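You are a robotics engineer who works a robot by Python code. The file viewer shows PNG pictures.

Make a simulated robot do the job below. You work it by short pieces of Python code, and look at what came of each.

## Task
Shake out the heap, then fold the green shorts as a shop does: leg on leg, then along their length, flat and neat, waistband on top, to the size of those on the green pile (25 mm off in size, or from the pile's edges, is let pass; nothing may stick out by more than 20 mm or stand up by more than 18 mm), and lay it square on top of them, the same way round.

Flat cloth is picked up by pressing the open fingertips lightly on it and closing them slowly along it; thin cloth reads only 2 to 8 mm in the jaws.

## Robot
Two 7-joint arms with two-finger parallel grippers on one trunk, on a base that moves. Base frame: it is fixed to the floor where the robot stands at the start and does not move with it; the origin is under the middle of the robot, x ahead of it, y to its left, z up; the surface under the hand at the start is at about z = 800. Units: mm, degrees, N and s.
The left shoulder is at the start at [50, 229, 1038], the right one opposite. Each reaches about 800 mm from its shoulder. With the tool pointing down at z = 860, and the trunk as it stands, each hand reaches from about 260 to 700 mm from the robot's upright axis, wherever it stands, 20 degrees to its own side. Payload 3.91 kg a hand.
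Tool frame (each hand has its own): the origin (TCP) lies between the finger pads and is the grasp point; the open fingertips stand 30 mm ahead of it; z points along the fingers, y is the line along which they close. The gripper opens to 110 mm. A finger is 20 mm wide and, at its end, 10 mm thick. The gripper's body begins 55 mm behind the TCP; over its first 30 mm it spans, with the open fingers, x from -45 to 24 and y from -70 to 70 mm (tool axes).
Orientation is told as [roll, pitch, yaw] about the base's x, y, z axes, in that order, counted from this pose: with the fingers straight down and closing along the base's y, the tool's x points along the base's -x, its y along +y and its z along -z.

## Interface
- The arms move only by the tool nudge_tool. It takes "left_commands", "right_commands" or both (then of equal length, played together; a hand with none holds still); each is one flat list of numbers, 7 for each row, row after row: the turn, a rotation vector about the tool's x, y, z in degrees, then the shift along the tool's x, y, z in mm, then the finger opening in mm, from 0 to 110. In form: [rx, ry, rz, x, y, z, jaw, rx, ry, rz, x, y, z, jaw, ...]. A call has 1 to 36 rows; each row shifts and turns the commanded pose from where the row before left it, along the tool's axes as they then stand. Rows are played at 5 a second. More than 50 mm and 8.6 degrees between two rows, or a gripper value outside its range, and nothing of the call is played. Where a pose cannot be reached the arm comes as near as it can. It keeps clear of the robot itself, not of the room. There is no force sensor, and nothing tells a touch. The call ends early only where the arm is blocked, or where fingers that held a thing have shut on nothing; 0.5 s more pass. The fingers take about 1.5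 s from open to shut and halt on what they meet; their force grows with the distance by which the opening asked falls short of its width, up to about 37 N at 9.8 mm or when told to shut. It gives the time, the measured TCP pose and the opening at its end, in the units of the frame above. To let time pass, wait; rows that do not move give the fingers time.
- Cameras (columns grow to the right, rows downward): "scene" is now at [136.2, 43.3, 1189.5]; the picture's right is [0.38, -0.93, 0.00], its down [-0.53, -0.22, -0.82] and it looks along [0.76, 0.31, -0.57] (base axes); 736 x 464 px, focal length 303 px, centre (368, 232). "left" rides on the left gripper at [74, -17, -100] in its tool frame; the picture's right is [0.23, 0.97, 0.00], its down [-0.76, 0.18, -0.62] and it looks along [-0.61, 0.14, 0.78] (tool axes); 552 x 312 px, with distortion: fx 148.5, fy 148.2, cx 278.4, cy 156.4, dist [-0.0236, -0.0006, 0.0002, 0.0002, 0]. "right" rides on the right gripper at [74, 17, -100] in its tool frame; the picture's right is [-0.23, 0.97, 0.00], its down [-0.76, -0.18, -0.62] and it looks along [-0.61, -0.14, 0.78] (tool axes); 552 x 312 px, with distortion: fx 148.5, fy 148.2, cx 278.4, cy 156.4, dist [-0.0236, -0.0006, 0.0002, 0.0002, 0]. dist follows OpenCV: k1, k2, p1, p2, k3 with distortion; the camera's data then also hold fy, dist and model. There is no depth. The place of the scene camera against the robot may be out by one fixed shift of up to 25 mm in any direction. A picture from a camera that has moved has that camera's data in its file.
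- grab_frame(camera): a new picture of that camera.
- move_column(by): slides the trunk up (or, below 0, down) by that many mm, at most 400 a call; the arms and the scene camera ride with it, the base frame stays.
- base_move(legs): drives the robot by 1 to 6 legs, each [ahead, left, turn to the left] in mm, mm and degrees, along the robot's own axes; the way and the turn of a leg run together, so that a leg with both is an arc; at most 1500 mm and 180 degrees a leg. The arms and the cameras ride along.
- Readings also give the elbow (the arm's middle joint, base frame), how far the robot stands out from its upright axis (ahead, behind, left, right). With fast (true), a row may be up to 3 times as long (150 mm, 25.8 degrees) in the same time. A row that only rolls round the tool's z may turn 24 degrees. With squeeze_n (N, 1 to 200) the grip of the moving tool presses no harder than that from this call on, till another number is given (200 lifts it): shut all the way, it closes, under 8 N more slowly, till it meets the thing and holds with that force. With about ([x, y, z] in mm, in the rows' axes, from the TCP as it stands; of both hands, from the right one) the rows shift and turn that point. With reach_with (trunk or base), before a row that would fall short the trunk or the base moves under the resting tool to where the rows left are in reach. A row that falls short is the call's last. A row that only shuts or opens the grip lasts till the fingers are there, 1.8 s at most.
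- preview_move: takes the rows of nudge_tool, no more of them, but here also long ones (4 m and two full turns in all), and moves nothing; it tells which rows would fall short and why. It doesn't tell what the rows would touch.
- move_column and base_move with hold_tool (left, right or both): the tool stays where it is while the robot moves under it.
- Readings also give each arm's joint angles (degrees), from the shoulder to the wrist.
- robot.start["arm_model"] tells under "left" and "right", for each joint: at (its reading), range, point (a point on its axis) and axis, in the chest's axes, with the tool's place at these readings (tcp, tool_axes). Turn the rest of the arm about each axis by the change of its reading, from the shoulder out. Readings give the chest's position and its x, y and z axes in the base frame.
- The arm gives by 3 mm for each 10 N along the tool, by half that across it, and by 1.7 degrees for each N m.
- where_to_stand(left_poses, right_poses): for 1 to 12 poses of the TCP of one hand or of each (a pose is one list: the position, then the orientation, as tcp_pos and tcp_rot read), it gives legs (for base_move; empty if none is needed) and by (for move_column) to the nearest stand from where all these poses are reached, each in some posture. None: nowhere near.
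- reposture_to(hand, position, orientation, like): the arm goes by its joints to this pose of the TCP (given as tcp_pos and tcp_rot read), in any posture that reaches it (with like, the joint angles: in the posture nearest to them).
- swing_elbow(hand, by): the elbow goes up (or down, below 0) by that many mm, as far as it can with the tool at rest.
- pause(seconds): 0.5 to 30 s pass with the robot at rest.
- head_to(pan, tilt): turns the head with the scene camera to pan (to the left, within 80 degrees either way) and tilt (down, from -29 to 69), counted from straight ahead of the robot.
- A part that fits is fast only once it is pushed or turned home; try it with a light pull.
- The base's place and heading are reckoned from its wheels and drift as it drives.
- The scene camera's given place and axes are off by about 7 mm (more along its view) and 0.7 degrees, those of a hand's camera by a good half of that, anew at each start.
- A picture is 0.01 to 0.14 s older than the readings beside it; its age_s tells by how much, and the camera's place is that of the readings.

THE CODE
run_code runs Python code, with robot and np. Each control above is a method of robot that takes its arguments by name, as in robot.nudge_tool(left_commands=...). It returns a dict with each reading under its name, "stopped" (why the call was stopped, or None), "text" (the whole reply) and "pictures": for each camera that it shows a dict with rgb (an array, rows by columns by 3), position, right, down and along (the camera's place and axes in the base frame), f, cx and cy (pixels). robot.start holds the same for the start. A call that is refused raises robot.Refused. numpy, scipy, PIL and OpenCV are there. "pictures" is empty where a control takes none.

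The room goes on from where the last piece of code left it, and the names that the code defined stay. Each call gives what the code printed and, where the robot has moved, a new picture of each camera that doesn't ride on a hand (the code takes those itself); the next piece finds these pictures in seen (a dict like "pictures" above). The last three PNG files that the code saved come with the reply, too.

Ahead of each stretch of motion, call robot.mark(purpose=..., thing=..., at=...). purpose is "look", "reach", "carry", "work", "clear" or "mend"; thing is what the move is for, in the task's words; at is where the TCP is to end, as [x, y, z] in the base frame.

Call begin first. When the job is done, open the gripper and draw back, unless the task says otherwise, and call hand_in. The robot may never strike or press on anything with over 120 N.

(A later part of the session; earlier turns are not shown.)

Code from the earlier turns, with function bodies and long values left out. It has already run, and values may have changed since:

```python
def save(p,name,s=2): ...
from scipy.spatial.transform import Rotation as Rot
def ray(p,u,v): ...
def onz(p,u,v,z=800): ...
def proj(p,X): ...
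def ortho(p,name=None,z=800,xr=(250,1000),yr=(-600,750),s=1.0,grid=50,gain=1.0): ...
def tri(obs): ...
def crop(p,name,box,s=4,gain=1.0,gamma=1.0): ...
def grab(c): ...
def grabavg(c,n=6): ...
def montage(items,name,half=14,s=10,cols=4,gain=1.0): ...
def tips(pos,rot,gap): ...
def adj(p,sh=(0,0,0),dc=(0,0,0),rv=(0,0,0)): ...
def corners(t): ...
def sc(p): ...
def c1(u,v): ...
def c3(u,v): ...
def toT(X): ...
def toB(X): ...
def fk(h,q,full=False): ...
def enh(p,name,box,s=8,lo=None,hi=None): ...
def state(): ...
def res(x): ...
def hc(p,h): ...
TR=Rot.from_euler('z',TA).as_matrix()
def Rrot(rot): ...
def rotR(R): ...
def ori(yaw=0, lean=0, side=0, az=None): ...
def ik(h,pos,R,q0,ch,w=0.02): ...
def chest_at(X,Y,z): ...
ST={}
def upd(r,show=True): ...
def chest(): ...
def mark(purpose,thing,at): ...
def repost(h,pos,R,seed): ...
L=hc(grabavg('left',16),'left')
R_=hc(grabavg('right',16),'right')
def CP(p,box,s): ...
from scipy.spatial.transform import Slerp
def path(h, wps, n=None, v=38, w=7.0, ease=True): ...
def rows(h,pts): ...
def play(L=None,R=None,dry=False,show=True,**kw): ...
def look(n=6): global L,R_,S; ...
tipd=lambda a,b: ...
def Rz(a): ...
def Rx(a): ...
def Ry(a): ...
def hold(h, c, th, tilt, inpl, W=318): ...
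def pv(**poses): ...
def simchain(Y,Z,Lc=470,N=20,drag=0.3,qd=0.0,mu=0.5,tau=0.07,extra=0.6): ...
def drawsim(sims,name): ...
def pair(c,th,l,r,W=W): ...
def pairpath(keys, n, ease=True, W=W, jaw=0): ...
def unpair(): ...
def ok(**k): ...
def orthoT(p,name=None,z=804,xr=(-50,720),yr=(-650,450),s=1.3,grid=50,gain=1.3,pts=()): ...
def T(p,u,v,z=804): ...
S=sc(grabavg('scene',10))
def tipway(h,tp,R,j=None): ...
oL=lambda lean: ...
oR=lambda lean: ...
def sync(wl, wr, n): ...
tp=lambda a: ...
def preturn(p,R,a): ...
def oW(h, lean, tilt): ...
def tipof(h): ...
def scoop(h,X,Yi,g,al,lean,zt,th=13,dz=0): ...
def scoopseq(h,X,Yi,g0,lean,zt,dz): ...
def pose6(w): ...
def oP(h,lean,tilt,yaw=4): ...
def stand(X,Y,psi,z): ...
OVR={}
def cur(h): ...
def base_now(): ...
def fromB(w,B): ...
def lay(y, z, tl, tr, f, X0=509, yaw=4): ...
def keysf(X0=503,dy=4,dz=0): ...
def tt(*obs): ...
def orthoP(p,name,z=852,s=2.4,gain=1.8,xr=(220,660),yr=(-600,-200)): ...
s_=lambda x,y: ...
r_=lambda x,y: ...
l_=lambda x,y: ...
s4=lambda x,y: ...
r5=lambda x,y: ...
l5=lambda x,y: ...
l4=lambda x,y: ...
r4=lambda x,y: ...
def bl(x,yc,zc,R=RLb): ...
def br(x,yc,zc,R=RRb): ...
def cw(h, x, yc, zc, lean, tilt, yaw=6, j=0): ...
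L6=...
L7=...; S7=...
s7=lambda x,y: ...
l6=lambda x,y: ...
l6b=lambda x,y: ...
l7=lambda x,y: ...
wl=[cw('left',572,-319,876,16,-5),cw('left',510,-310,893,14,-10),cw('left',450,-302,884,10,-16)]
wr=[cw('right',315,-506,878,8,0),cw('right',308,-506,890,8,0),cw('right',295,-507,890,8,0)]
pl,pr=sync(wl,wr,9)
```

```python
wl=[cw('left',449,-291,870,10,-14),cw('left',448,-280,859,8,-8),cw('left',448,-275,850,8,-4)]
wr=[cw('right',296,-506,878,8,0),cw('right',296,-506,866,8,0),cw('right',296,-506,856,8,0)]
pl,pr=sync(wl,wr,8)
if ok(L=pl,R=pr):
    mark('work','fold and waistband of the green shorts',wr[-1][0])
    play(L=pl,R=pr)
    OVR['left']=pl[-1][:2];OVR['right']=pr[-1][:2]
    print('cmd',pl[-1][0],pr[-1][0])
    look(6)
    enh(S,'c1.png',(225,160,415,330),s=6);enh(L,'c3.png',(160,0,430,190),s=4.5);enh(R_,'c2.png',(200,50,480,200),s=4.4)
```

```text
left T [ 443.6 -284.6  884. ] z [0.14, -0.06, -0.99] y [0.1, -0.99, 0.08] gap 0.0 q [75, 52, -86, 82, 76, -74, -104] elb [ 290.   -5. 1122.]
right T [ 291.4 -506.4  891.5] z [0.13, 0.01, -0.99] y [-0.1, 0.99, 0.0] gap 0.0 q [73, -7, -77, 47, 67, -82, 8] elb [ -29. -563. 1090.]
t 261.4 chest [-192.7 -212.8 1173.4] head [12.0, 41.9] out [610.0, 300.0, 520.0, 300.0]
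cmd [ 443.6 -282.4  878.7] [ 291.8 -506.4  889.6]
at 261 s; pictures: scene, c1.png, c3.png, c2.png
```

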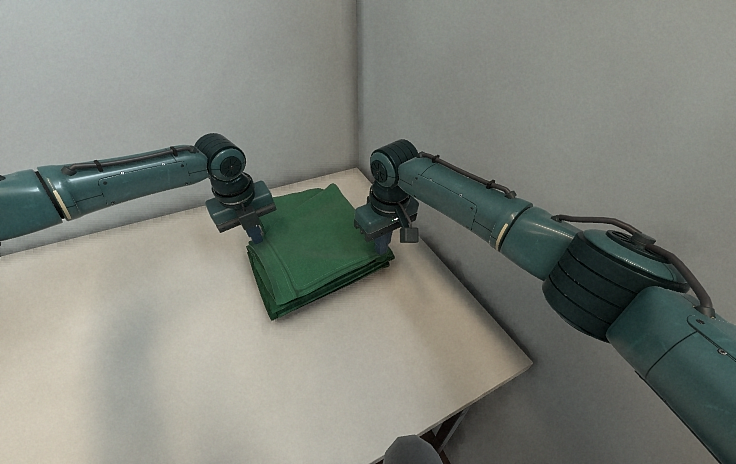

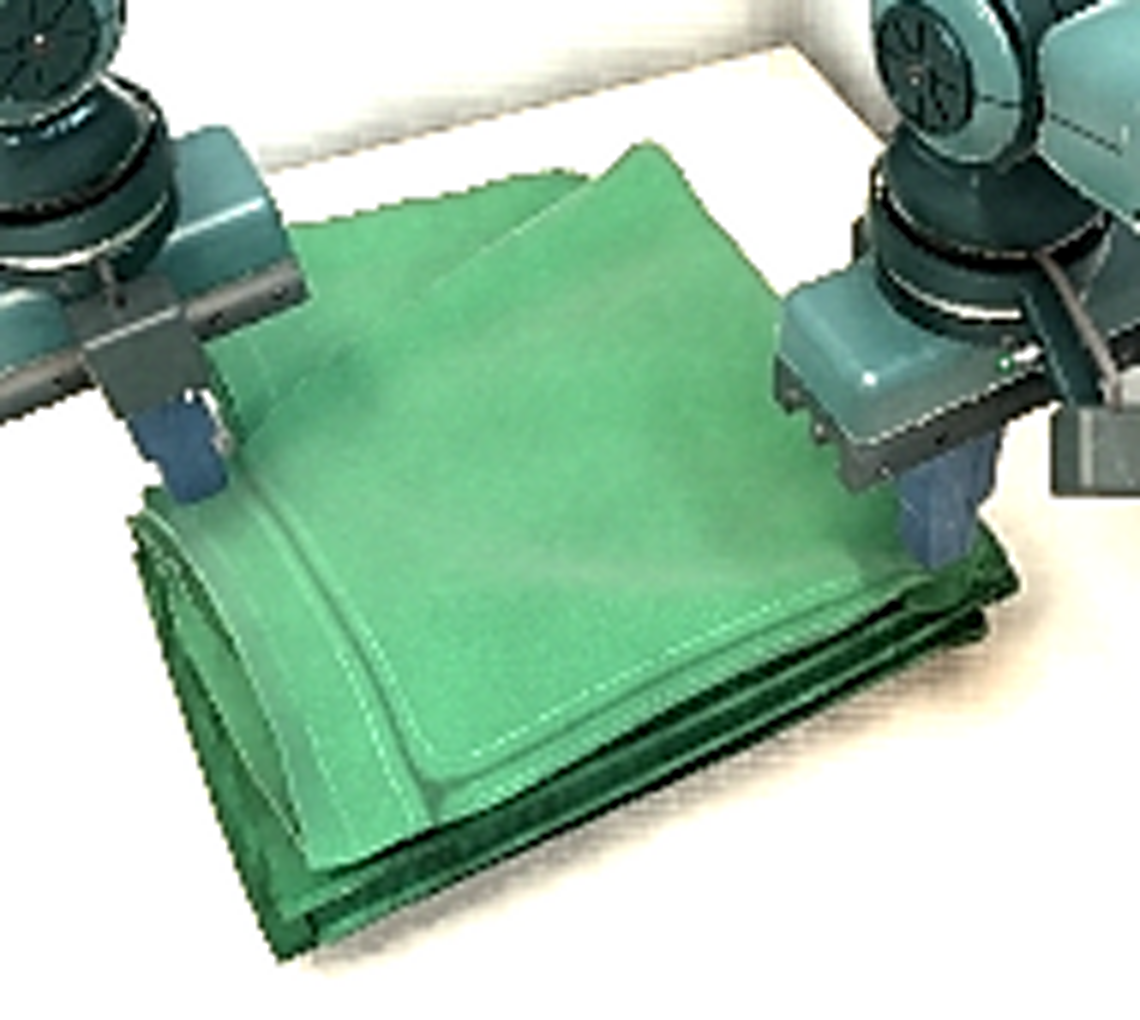

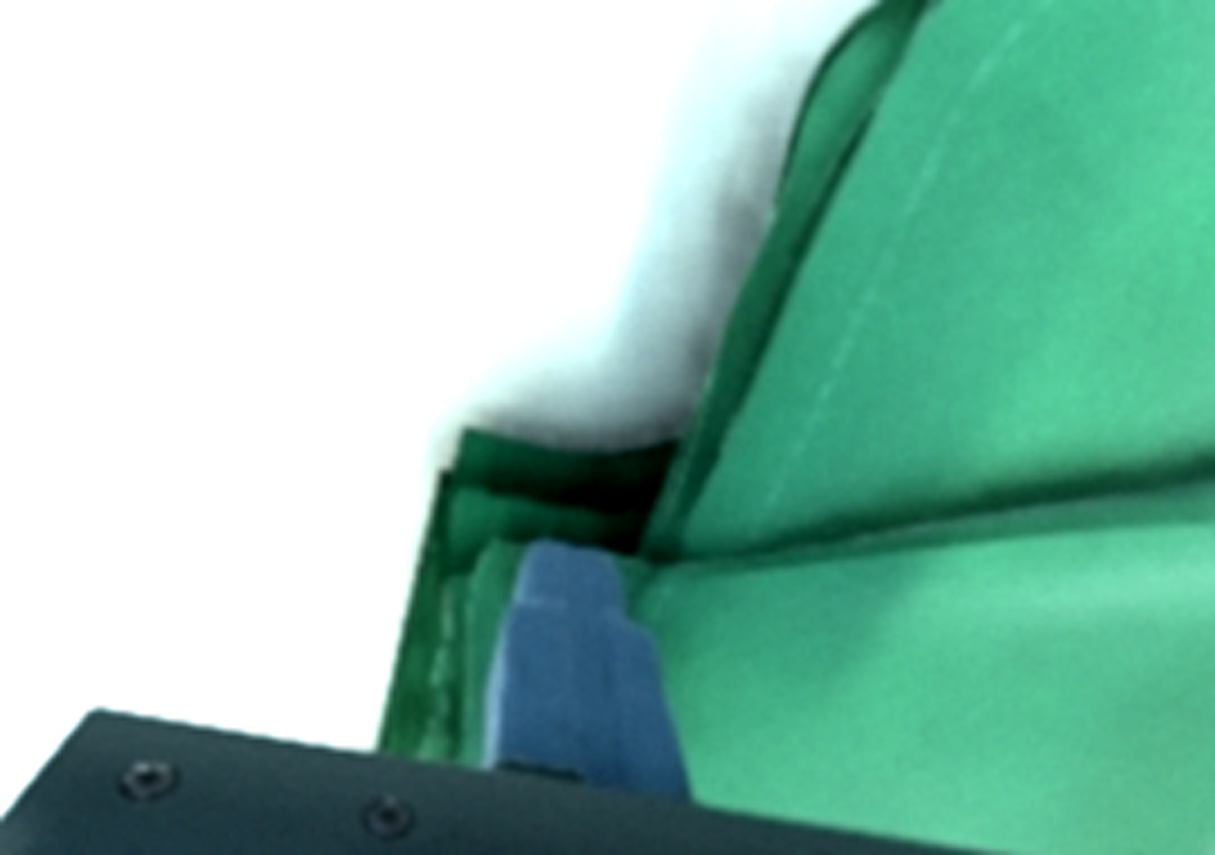

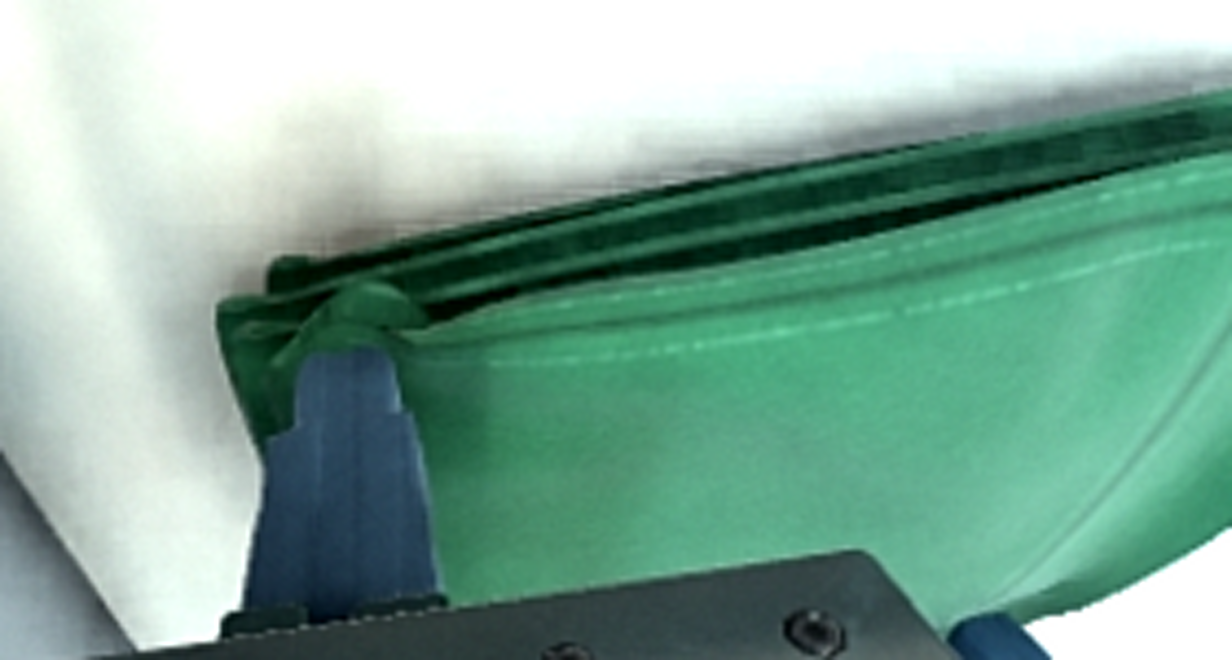

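```python
wl=[cw('left',448,-276,872,8,-4),cw('left',470,-330,903,14,-6),cw('left',535,-470,905,22,-12)]
wr=[cw('right',297,-506,874,8,0),cw('right',315,-503,891,10,0),cw('right',360,-502,898,14,0)]
pl,pr=sync(wl,wr,11)
if ok(L=pl,R=pr):
    mark('reach','fold of the green shorts',wl[-1][0])
    play(L=pl,R=pr);OVR.clear()
    look(6)
    enh(S,'c1.png',(225,160,415,330),s=6);save(L,'l.png',2.4);save(R_,'r.png',2.4)
    S9,L9,R9=S,L,R_
```

```text
left T [ 522.9 -473.8  934.6] z [0.38, -0.15, -0.91] y [0.1, -0.97, 0.21] gap 0.0 q [82, 12, -83, 28, 68, -65, -114] elb [ 258. -215. 1134.]
right T [ 352.7 -503.3  931.4] z [0.24, 0.02, -0.97] y [-0.1, 0.99, -0.0] gap 0.0 q [81, -22, -72, 17, 68, -74, -6] elb [   7. -490. 1134.]
t 264.2 chest [-191.6 -212.7 1173.4] head [12.0, 41.9] out [750.0, 300.0, 330.0, 300.0]
at 264 s; pictures: scene, c1.png, l.png, r.png
```

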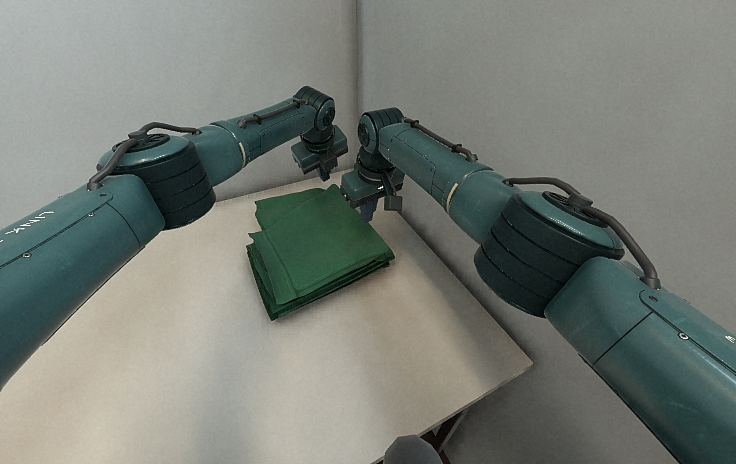

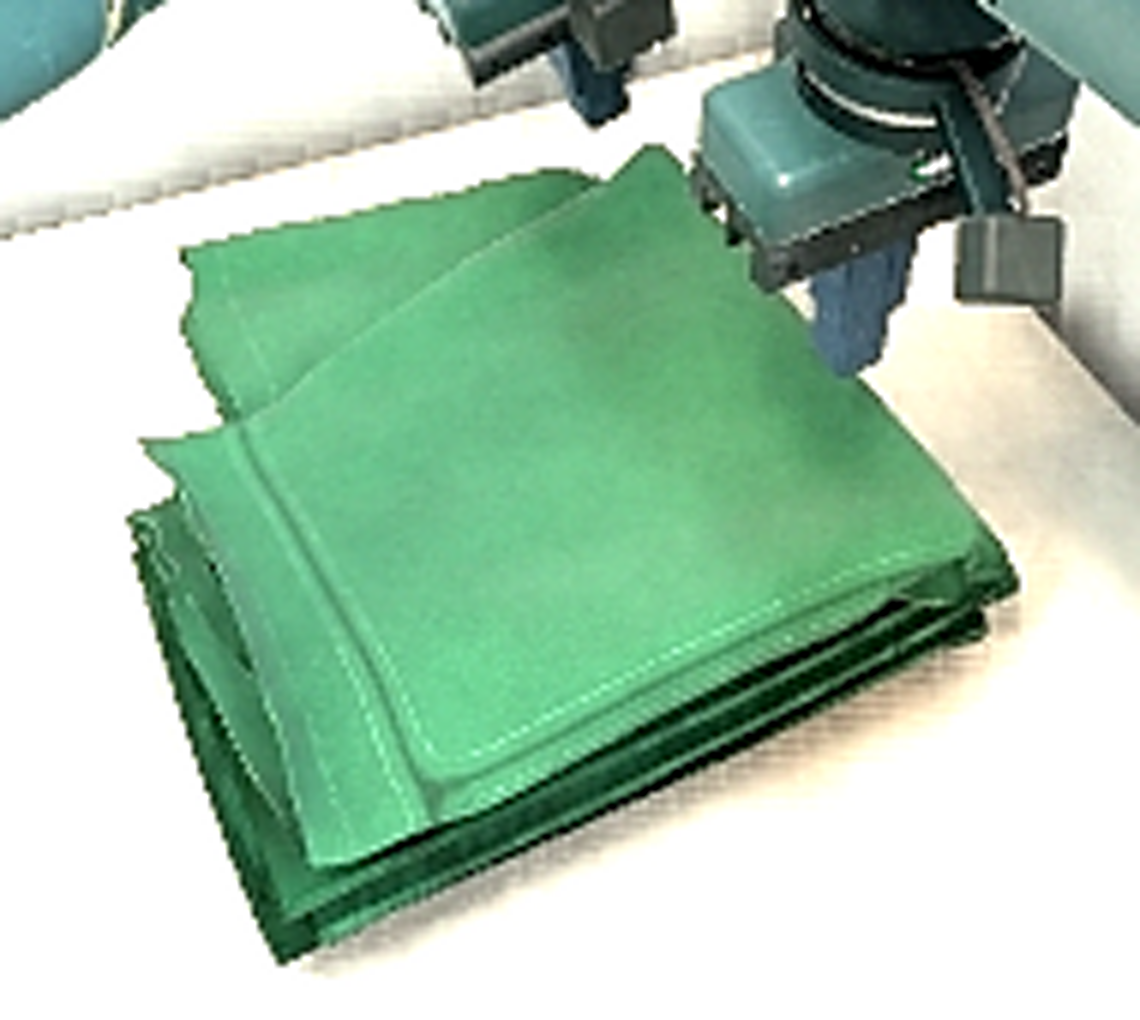

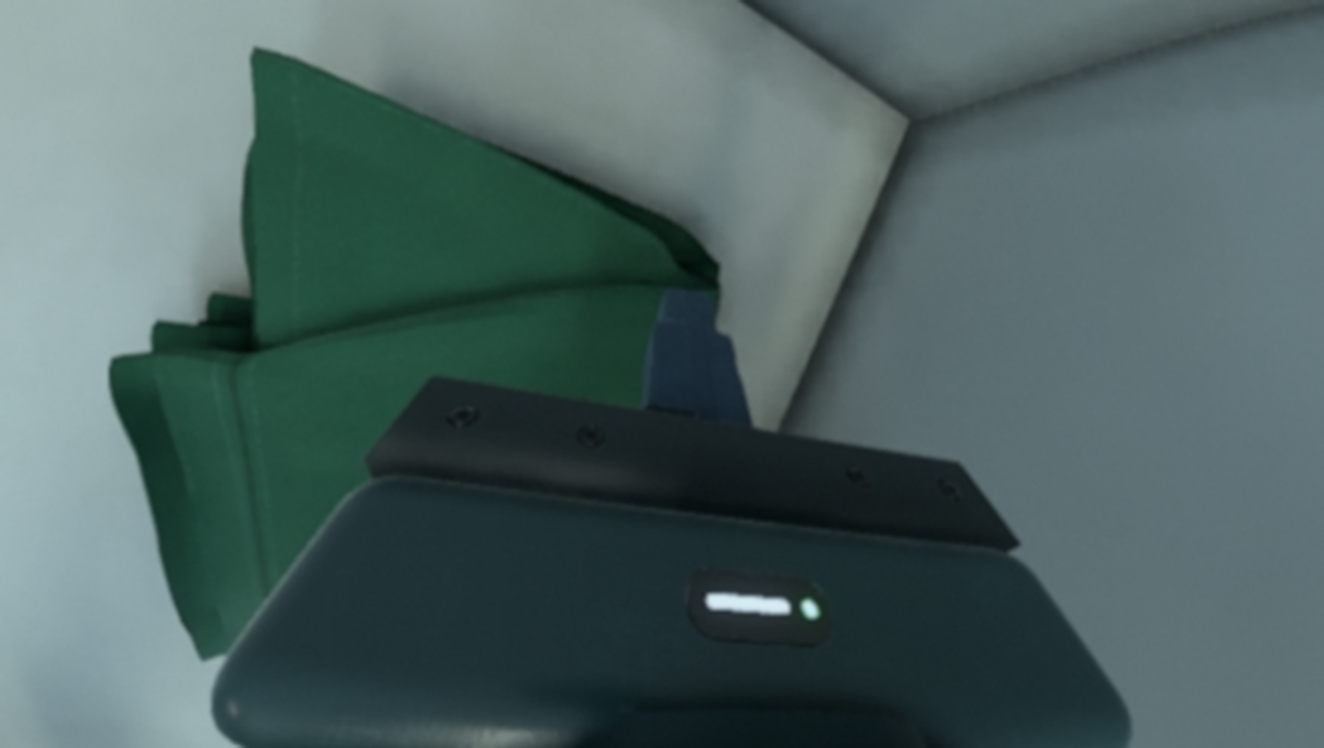

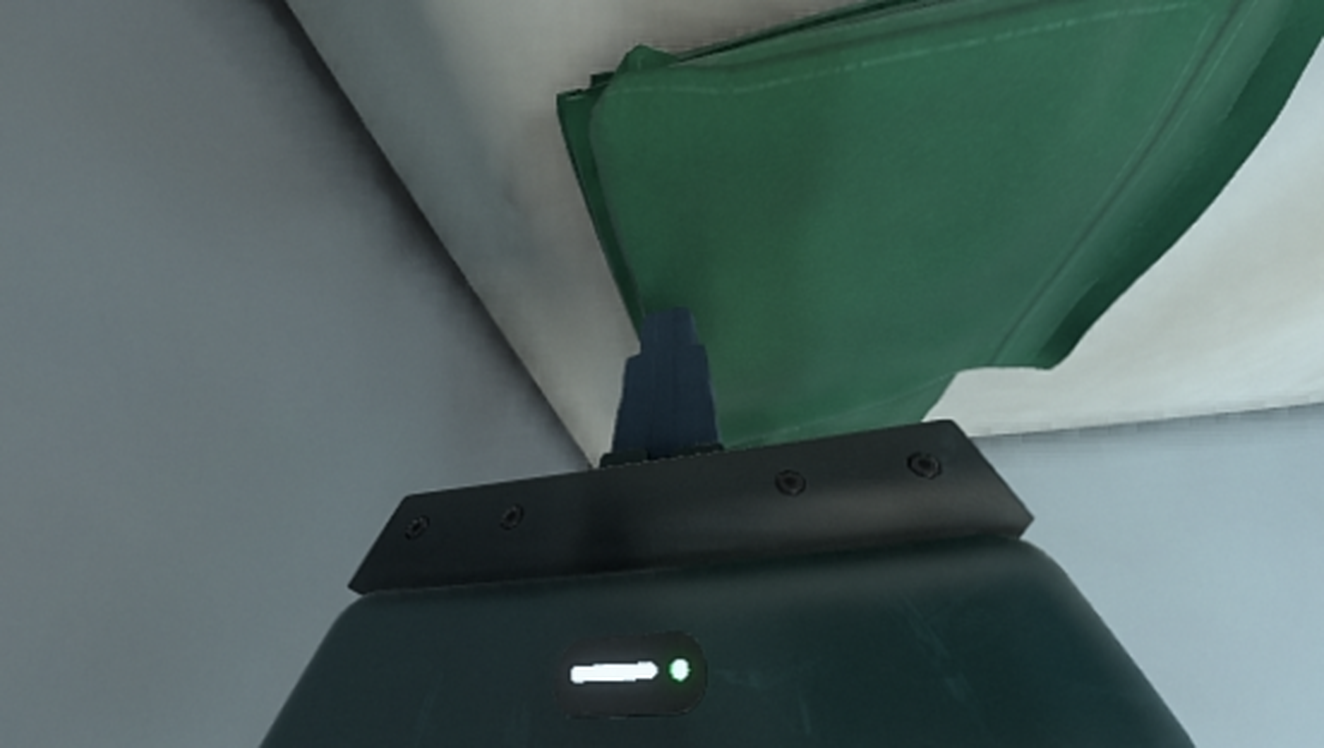

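```python
s9=lambda x,y:(S9,225+x/6-0.5,160+y/6-0.5)
l9=lambda x,y:(L9,x/2.4-0.5,y/2.4-0.5)
r9=lambda x,y:(R9,x/2.4-0.5,y/2.4-0.5)
print('wb upper far corner',tt(s9(140,438),l9(111,360)),tt(s9(140,438),r9(1052,369)),tt(l9(111,360),r9(1052,369)))
print('far seam',tt(s9(238,428),l9(242,358)))
print('hem corner',tt(s9(181,248),l9(254,47)))
print('far fold corner',tt(s9(657,145),l9(718,291)))
print('near wb corner',tt(s9(312,862),l9(202,660)))
print('pile far wb corner',tt(s9(127,517),l9(155,322)))
orthoP(S,'o1.png',z=862);orthoP(L,'o2.png',z=862,gain=2.2);orthoP(R_,'o3.png',z=862,gain=2.0)
```

```text
wb upper far corner (array([ 457., -276.,  871.]), array([1.8, 1.8])) (array([ 446., -276.,  886.]), array([3.3, 3.3])) (array([ 455., -275.,  879.]), array([8.1, 8.1]))
far seam (array([ 462., -310.,  858.]), array([2.4, 2.4]))
hem corner (array([ 583., -312.,  859.]), array([0.6, 0.6]))
far fold corner (array([ 553., -512.,  869.]), array([1.4, 1.4]))
near wb corner (array([ 266., -286.,  855.]), array([1.9, 1.9]))
pile far wb corner (array([ 461., -263.,  834.]), array([1.6, 1.6]))
at 264 s; pictures: o1.png, o2.png, o3.png
```

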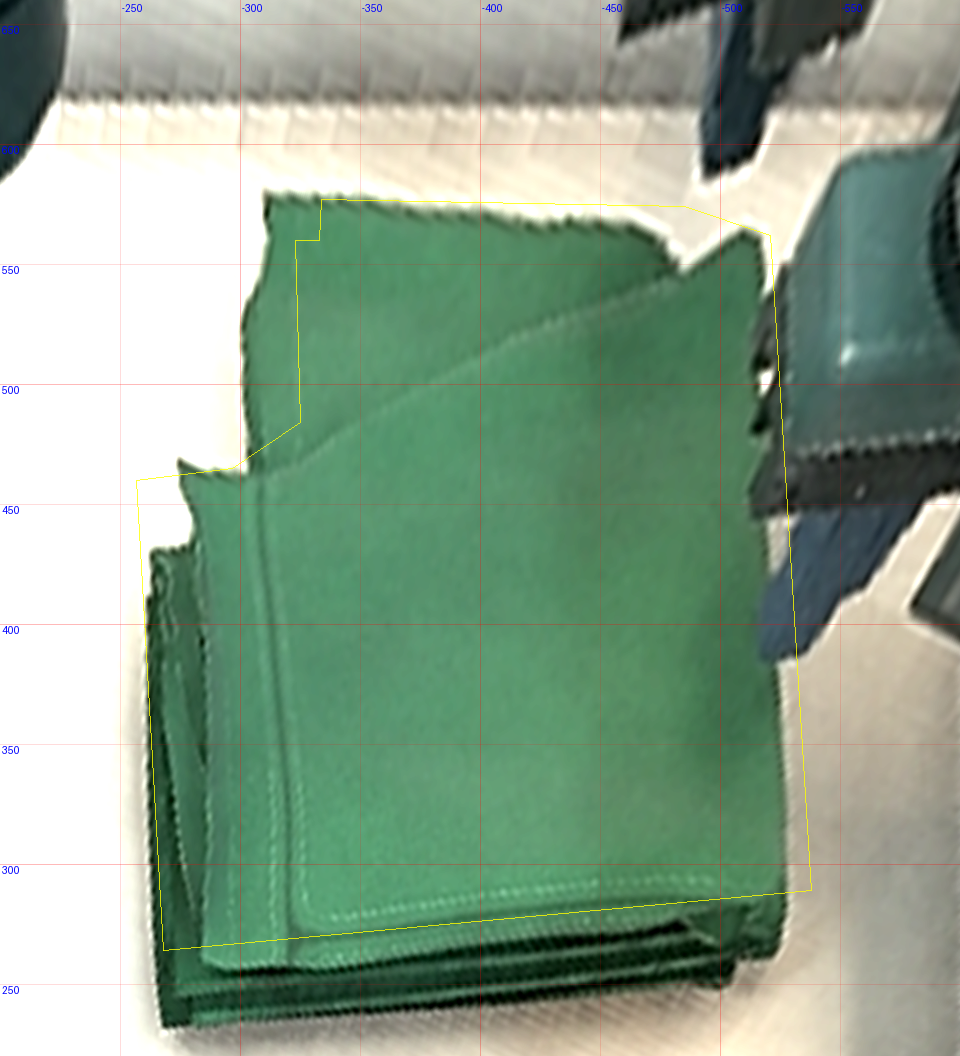

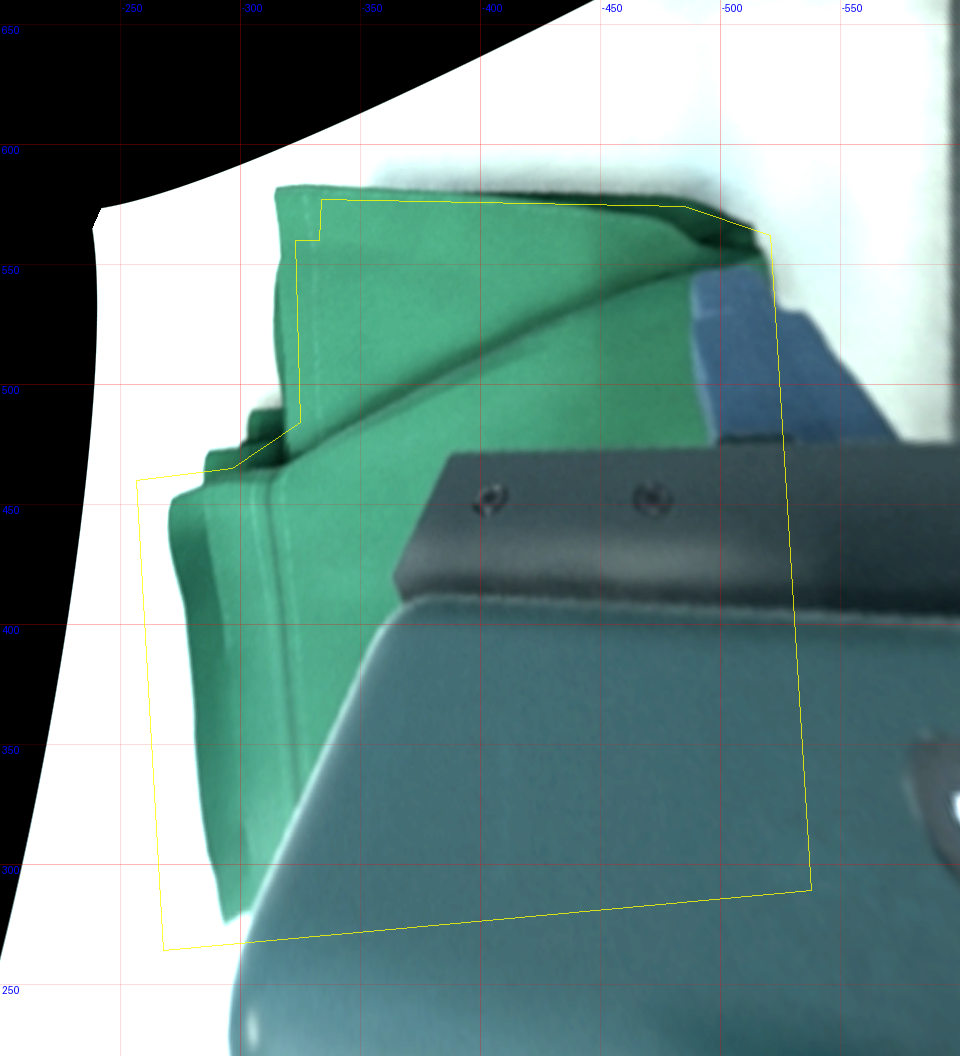

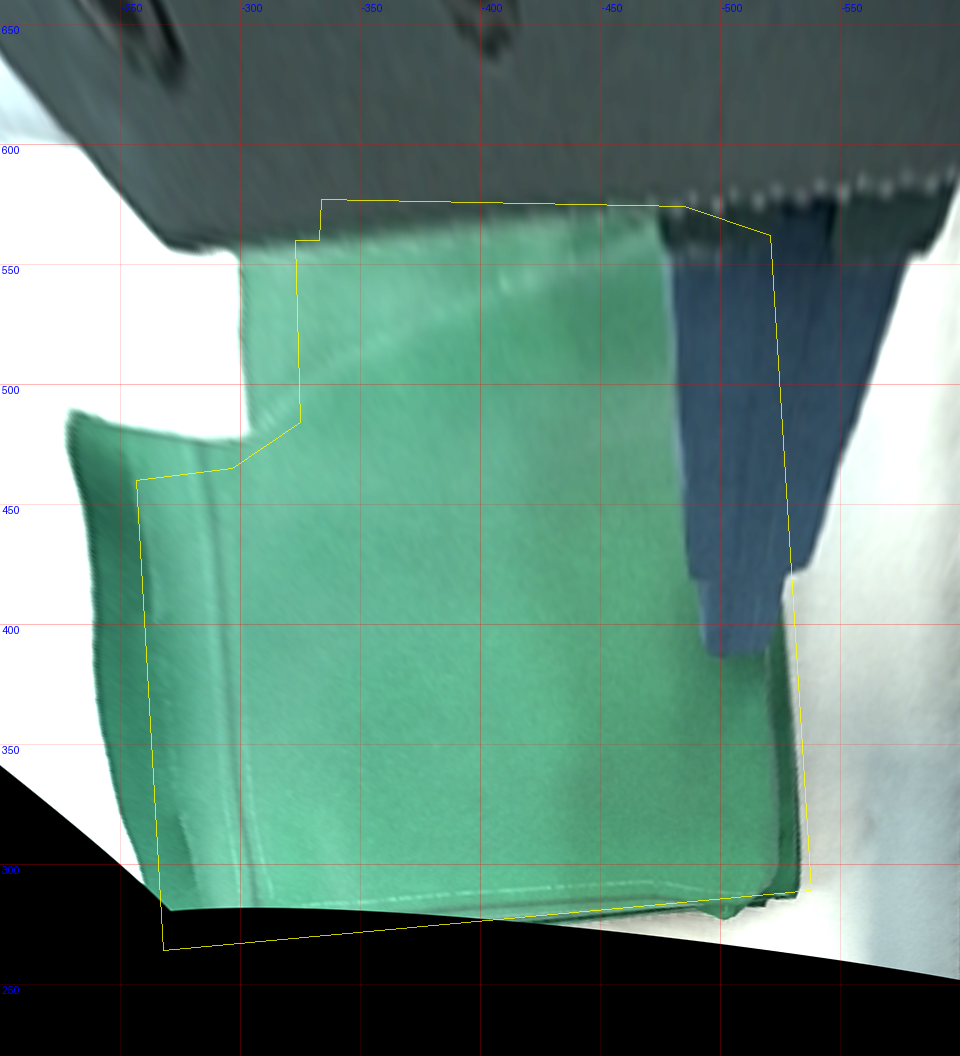

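```python
wl=[cw('left',542,-497,880,24,-14),cw('left',543,-501,864,25,-15),cw('left',543,-502,855.5,25,-15),cw('left',543.5,-510,855.5,25,-16)]
wr=[cw('right',356,-505,880,17,0),cw('right',354,-507,865,18,0),cw('right',354,-507,855.5,18,0),cw('right',354,-511,855.5,18,0)]
pl,pr=sync(wl[:3],wr[:3],7)
for k in (0.3,0.7,1.0):
    for P_,W_ in((pl,wl),(pr,wr)):
        P_.append((W_[2][0]*(1-k)+W_[3][0]*k,Slerp([0,1],Rot.from_matrix([W_[2][1],W_[3][1]]))(k).as_matrix(),0))
if ok(L=pl,R=pr):
    mark('work','fold of the green shorts',wl[-1][0])
    play(L=pl,R=pr)
    OVR['left']=pl[-1][:2];OVR['right']=pr[-1][:2]
    print('cmd',pl[-1][0],pr[-1][0])
    look(6)
    enh(S,'c1.png',(225,160,415,330),s=6);orthoP(S,'o1.png',z=862);save(L,'l.png',2.4)
```

```text
left hand would fall short: row 3, 4, 6, 9 (row 3: the arm is stretched; short by 6.0 mm and 1.0 degrees; no clear posture reaches the last pose from here; it does with the base 100.0 mm ahead and 0.0 to the left; with reach_with the robot looks for a place from which the rows are in reach)
at 264 s; pictures: scene
```

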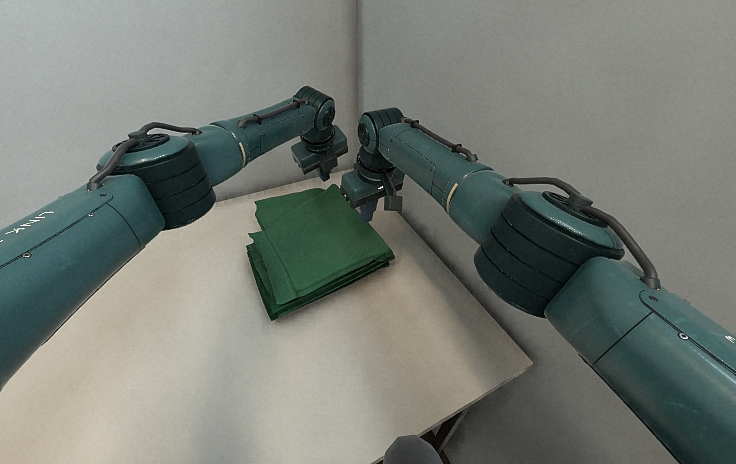

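```python
c,ps=base_now();sh=toT(ST['chest position'])+Rz(ps)@[50,229,0]
def wd(w,Lw):
    return np.linalg.norm(w[0]-(TR.T@w[1])[:,2]*Lw-sh)
for Lw in (200,):
    print('now',wd((cur('left')[0],cur('left')[1]),Lw),'q4=28')
    print('earlier q4=24',wd(tipway('left',[500.5,-486,865],oP('left',21,-5,7.5)),Lw))
    for x,ln,tl in[(543,25,-16),(535,28,-22),(530,28,-22),(530,30,-22),(535,30,-24)]:
        print(x,ln,tl,wd(cw('left',x,-510,855.5,ln,tl),Lw))
```

```text
now 596.1612336714971 q4=28
earlier q4=24 602.4059444739695
543 25 -16 618.7273204221493
535 28 -22 594.3472165148102
530 28 -22 590.7378101064462
530 30 -22 588.0062938985423
535 30 -24 587.4086843199136
at 264 s; pictures: none, as the robot has not moved
```

```python
wl=[cw('left',533,-495,882,25,-18),cw('left',532,-501,865,27,-21),cw('left',532,-502,855,27,-21),cw('left',532.5,-510,855,27,-21)]
wr=[cw('right',355,-505,880,18,0),cw('right',353,-507,865,19,0),cw('right',353,-507,855.5,19,0),cw('right',353,-511,855.5,19,0)]
pl,pr=sync(wl[:3],wr[:3],7)
for k in (0.3,0.7,1.0):
    for P_,W_ in((pl,wl),(pr,wr)):
        P_.append((W_[2][0]*(1-k)+W_[3][0]*k,W_[3][1],0))
if ok(L=pl,R=pr):
    mark('work','fold of the green shorts',wl[-1][0])
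    play(L=pl,R=pr)
    OVR['left']=pl[-1][:2];OVR['right']=pr[-1][:2]
    print('cmd',pl[-1][0],pr[-1][0])
    look(6)
    enh(S,'c1.png',(225,160,415,330),s=6);orthoP(S,'o1.png',z=862);save(L,'l.png',2.4)
```

```text
left T [ 518.2 -511.5  885.4] z [0.49, -0.27, -0.83] y [0.09, -0.93, 0.36] gap 0.0 q [76, 8, -84, 24, 62, -50, -106] elb [ 241. -232. 1102.]
right T [ 343.  -509.3  892.8] z [0.32, 0.04, -0.94] y [-0.1, 0.99, 0.01] gap 0.0 q [73, -12, -74, 36, 64, -69, 2] elb [ -17. -539. 1092.]
t 267.1 chest [-192.1 -212.5 1173.5] head [12.0, 41.9] out [770.0, 300.0, 310.0, 300.0]
cmd [ 518.  -510.9  885.1] [ 343.3 -512.   889.6]
at 267 s; pictures: scene, c1.png, o1.png, l.png
```

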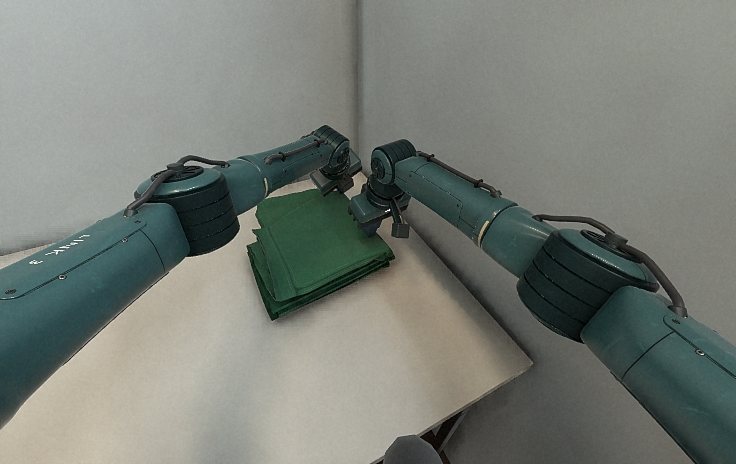

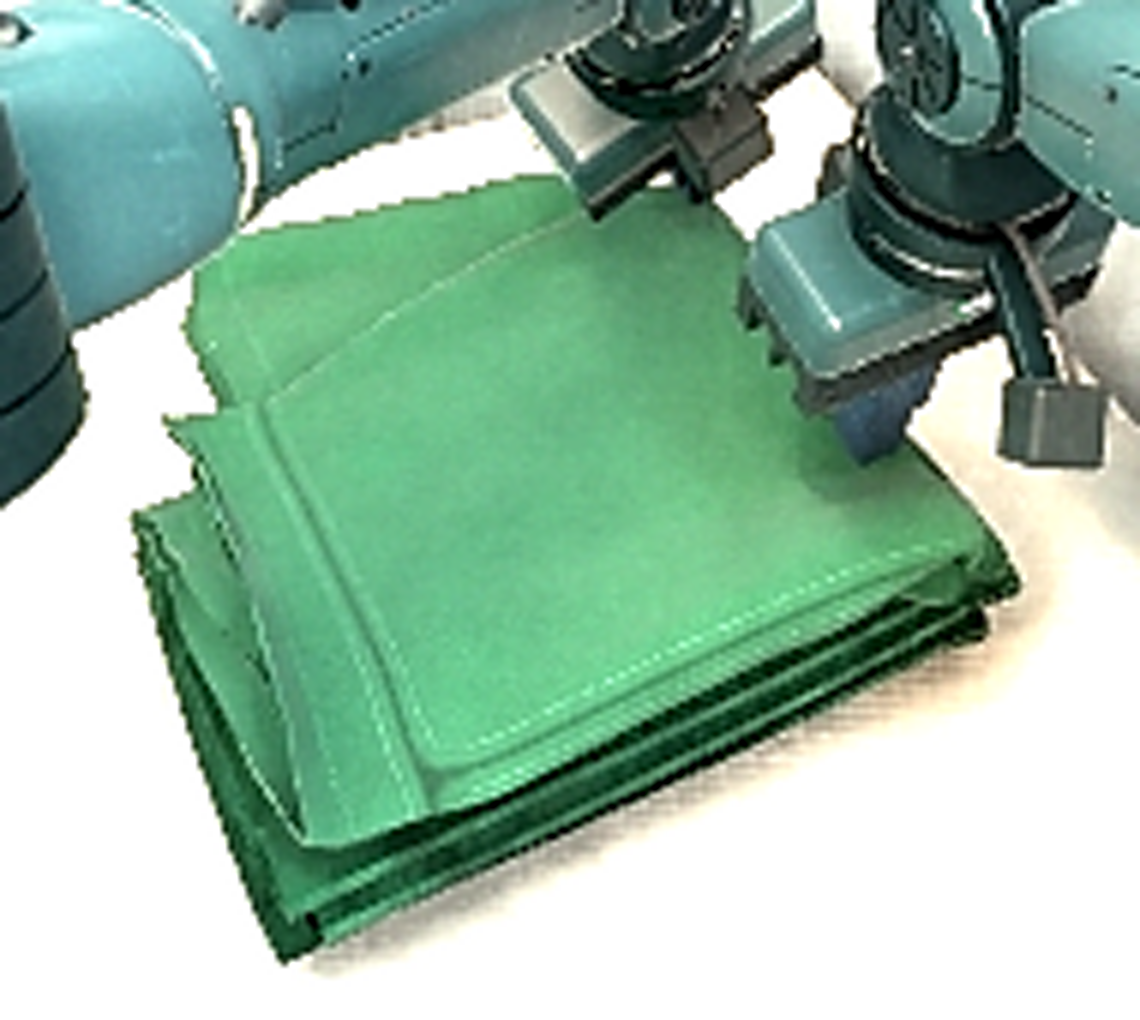

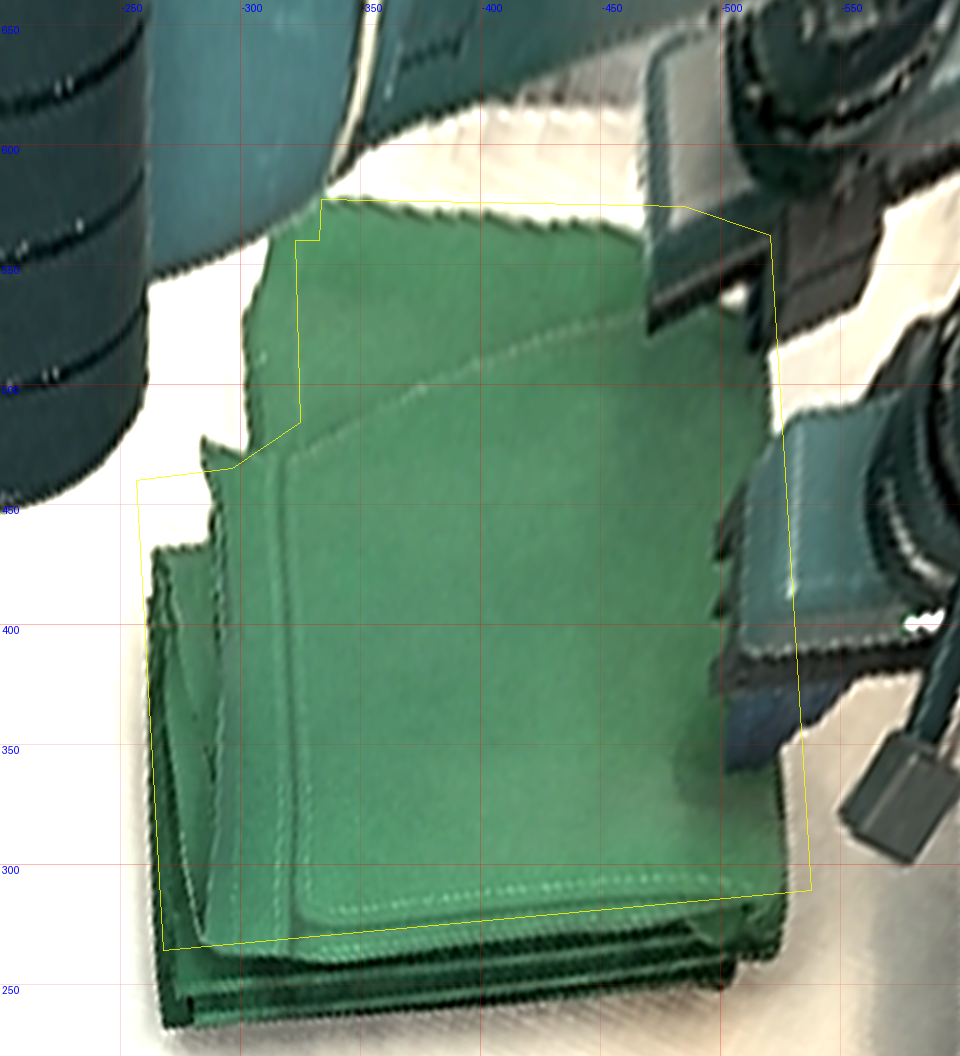

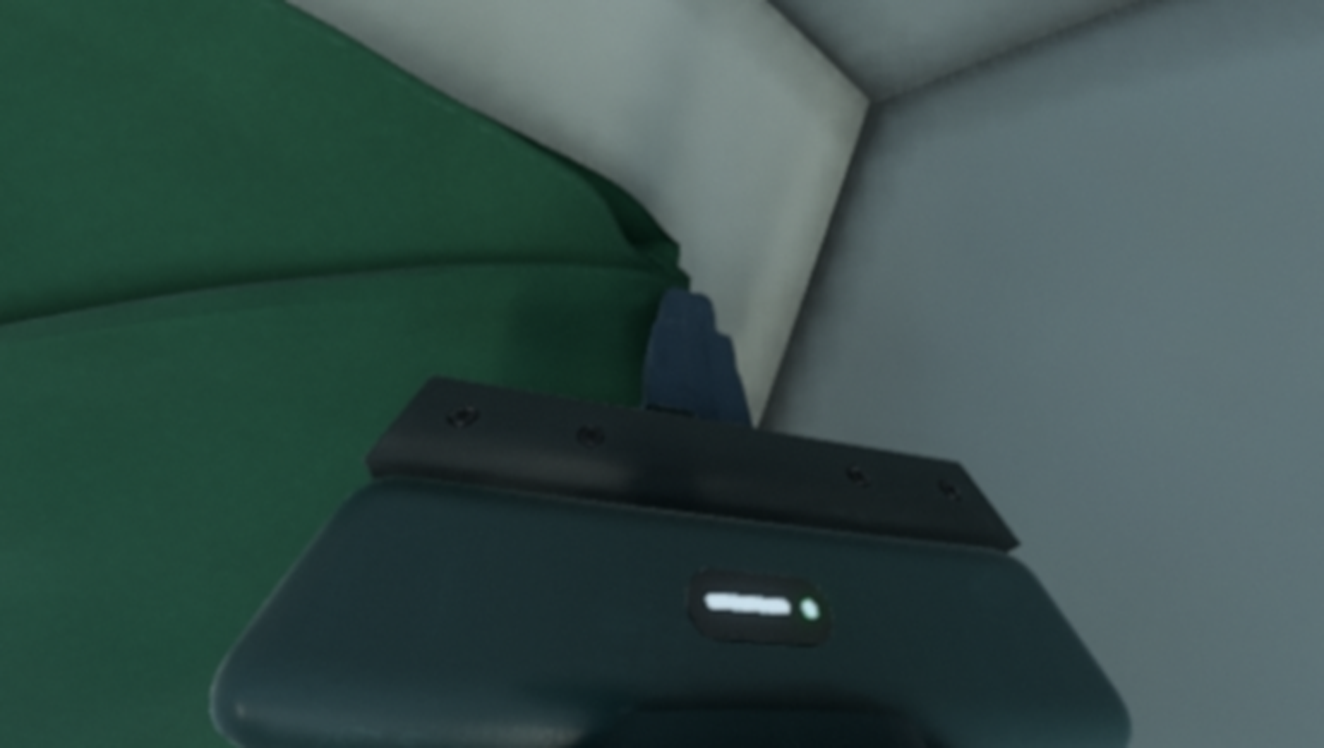

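```python
wl=[cw('left',531,-508,876,27,-21),cw('left',500,-440,902,20,-16),cw('left',452,-312,888,10,-14)]
wr=[cw('right',353,-509,875,19,0),cw('right',352,-503,905,17,0),cw('right',352,-495,935,15,0)]
pl,pr=sync(wl,wr,11)
if ok(L=pl,R=pr):
    mark('mend','waistband of the green shorts',wl[-1][0])
    play(L=pl,R=pr);OVR.clear()
    look(6)
    enh(S,'c1.png',(225,160,415,330),s=6);enh(L,'c3.png',(160,0,430,190),s=4.5);orthoP(L,'o2.png',z=862,gain=2.2)
    S10,L10,R10=S,L,R_
    print(toT(L['position']))
```

```text
left T [ 446.5 -315.6  916.9] z [0.21, -0.22, -0.95] y [0.09, -0.97, 0.24] gap 0.0 q [78, 54, -86, 86, 76, -68, -100] elb [ 291.    1. 1132.]
right T [ 344.2 -496.5  969.3] z [0.26, 0.03, -0.96] y [-0.1, 0.99, 0.01] gap 0.0 q [82, -14, -72, 35, 69, -79, 3] elb [  -5. -531. 1136.]
t 269.7 chest [-191.7 -213.  1172. ] head [12.0, 41.9] out [640.0, 300.0, 530.0, 300.0]
[ 495.7 -267.6 1022.6]
at 270 s; pictures: scene, c1.png, c3.png, o2.png
```

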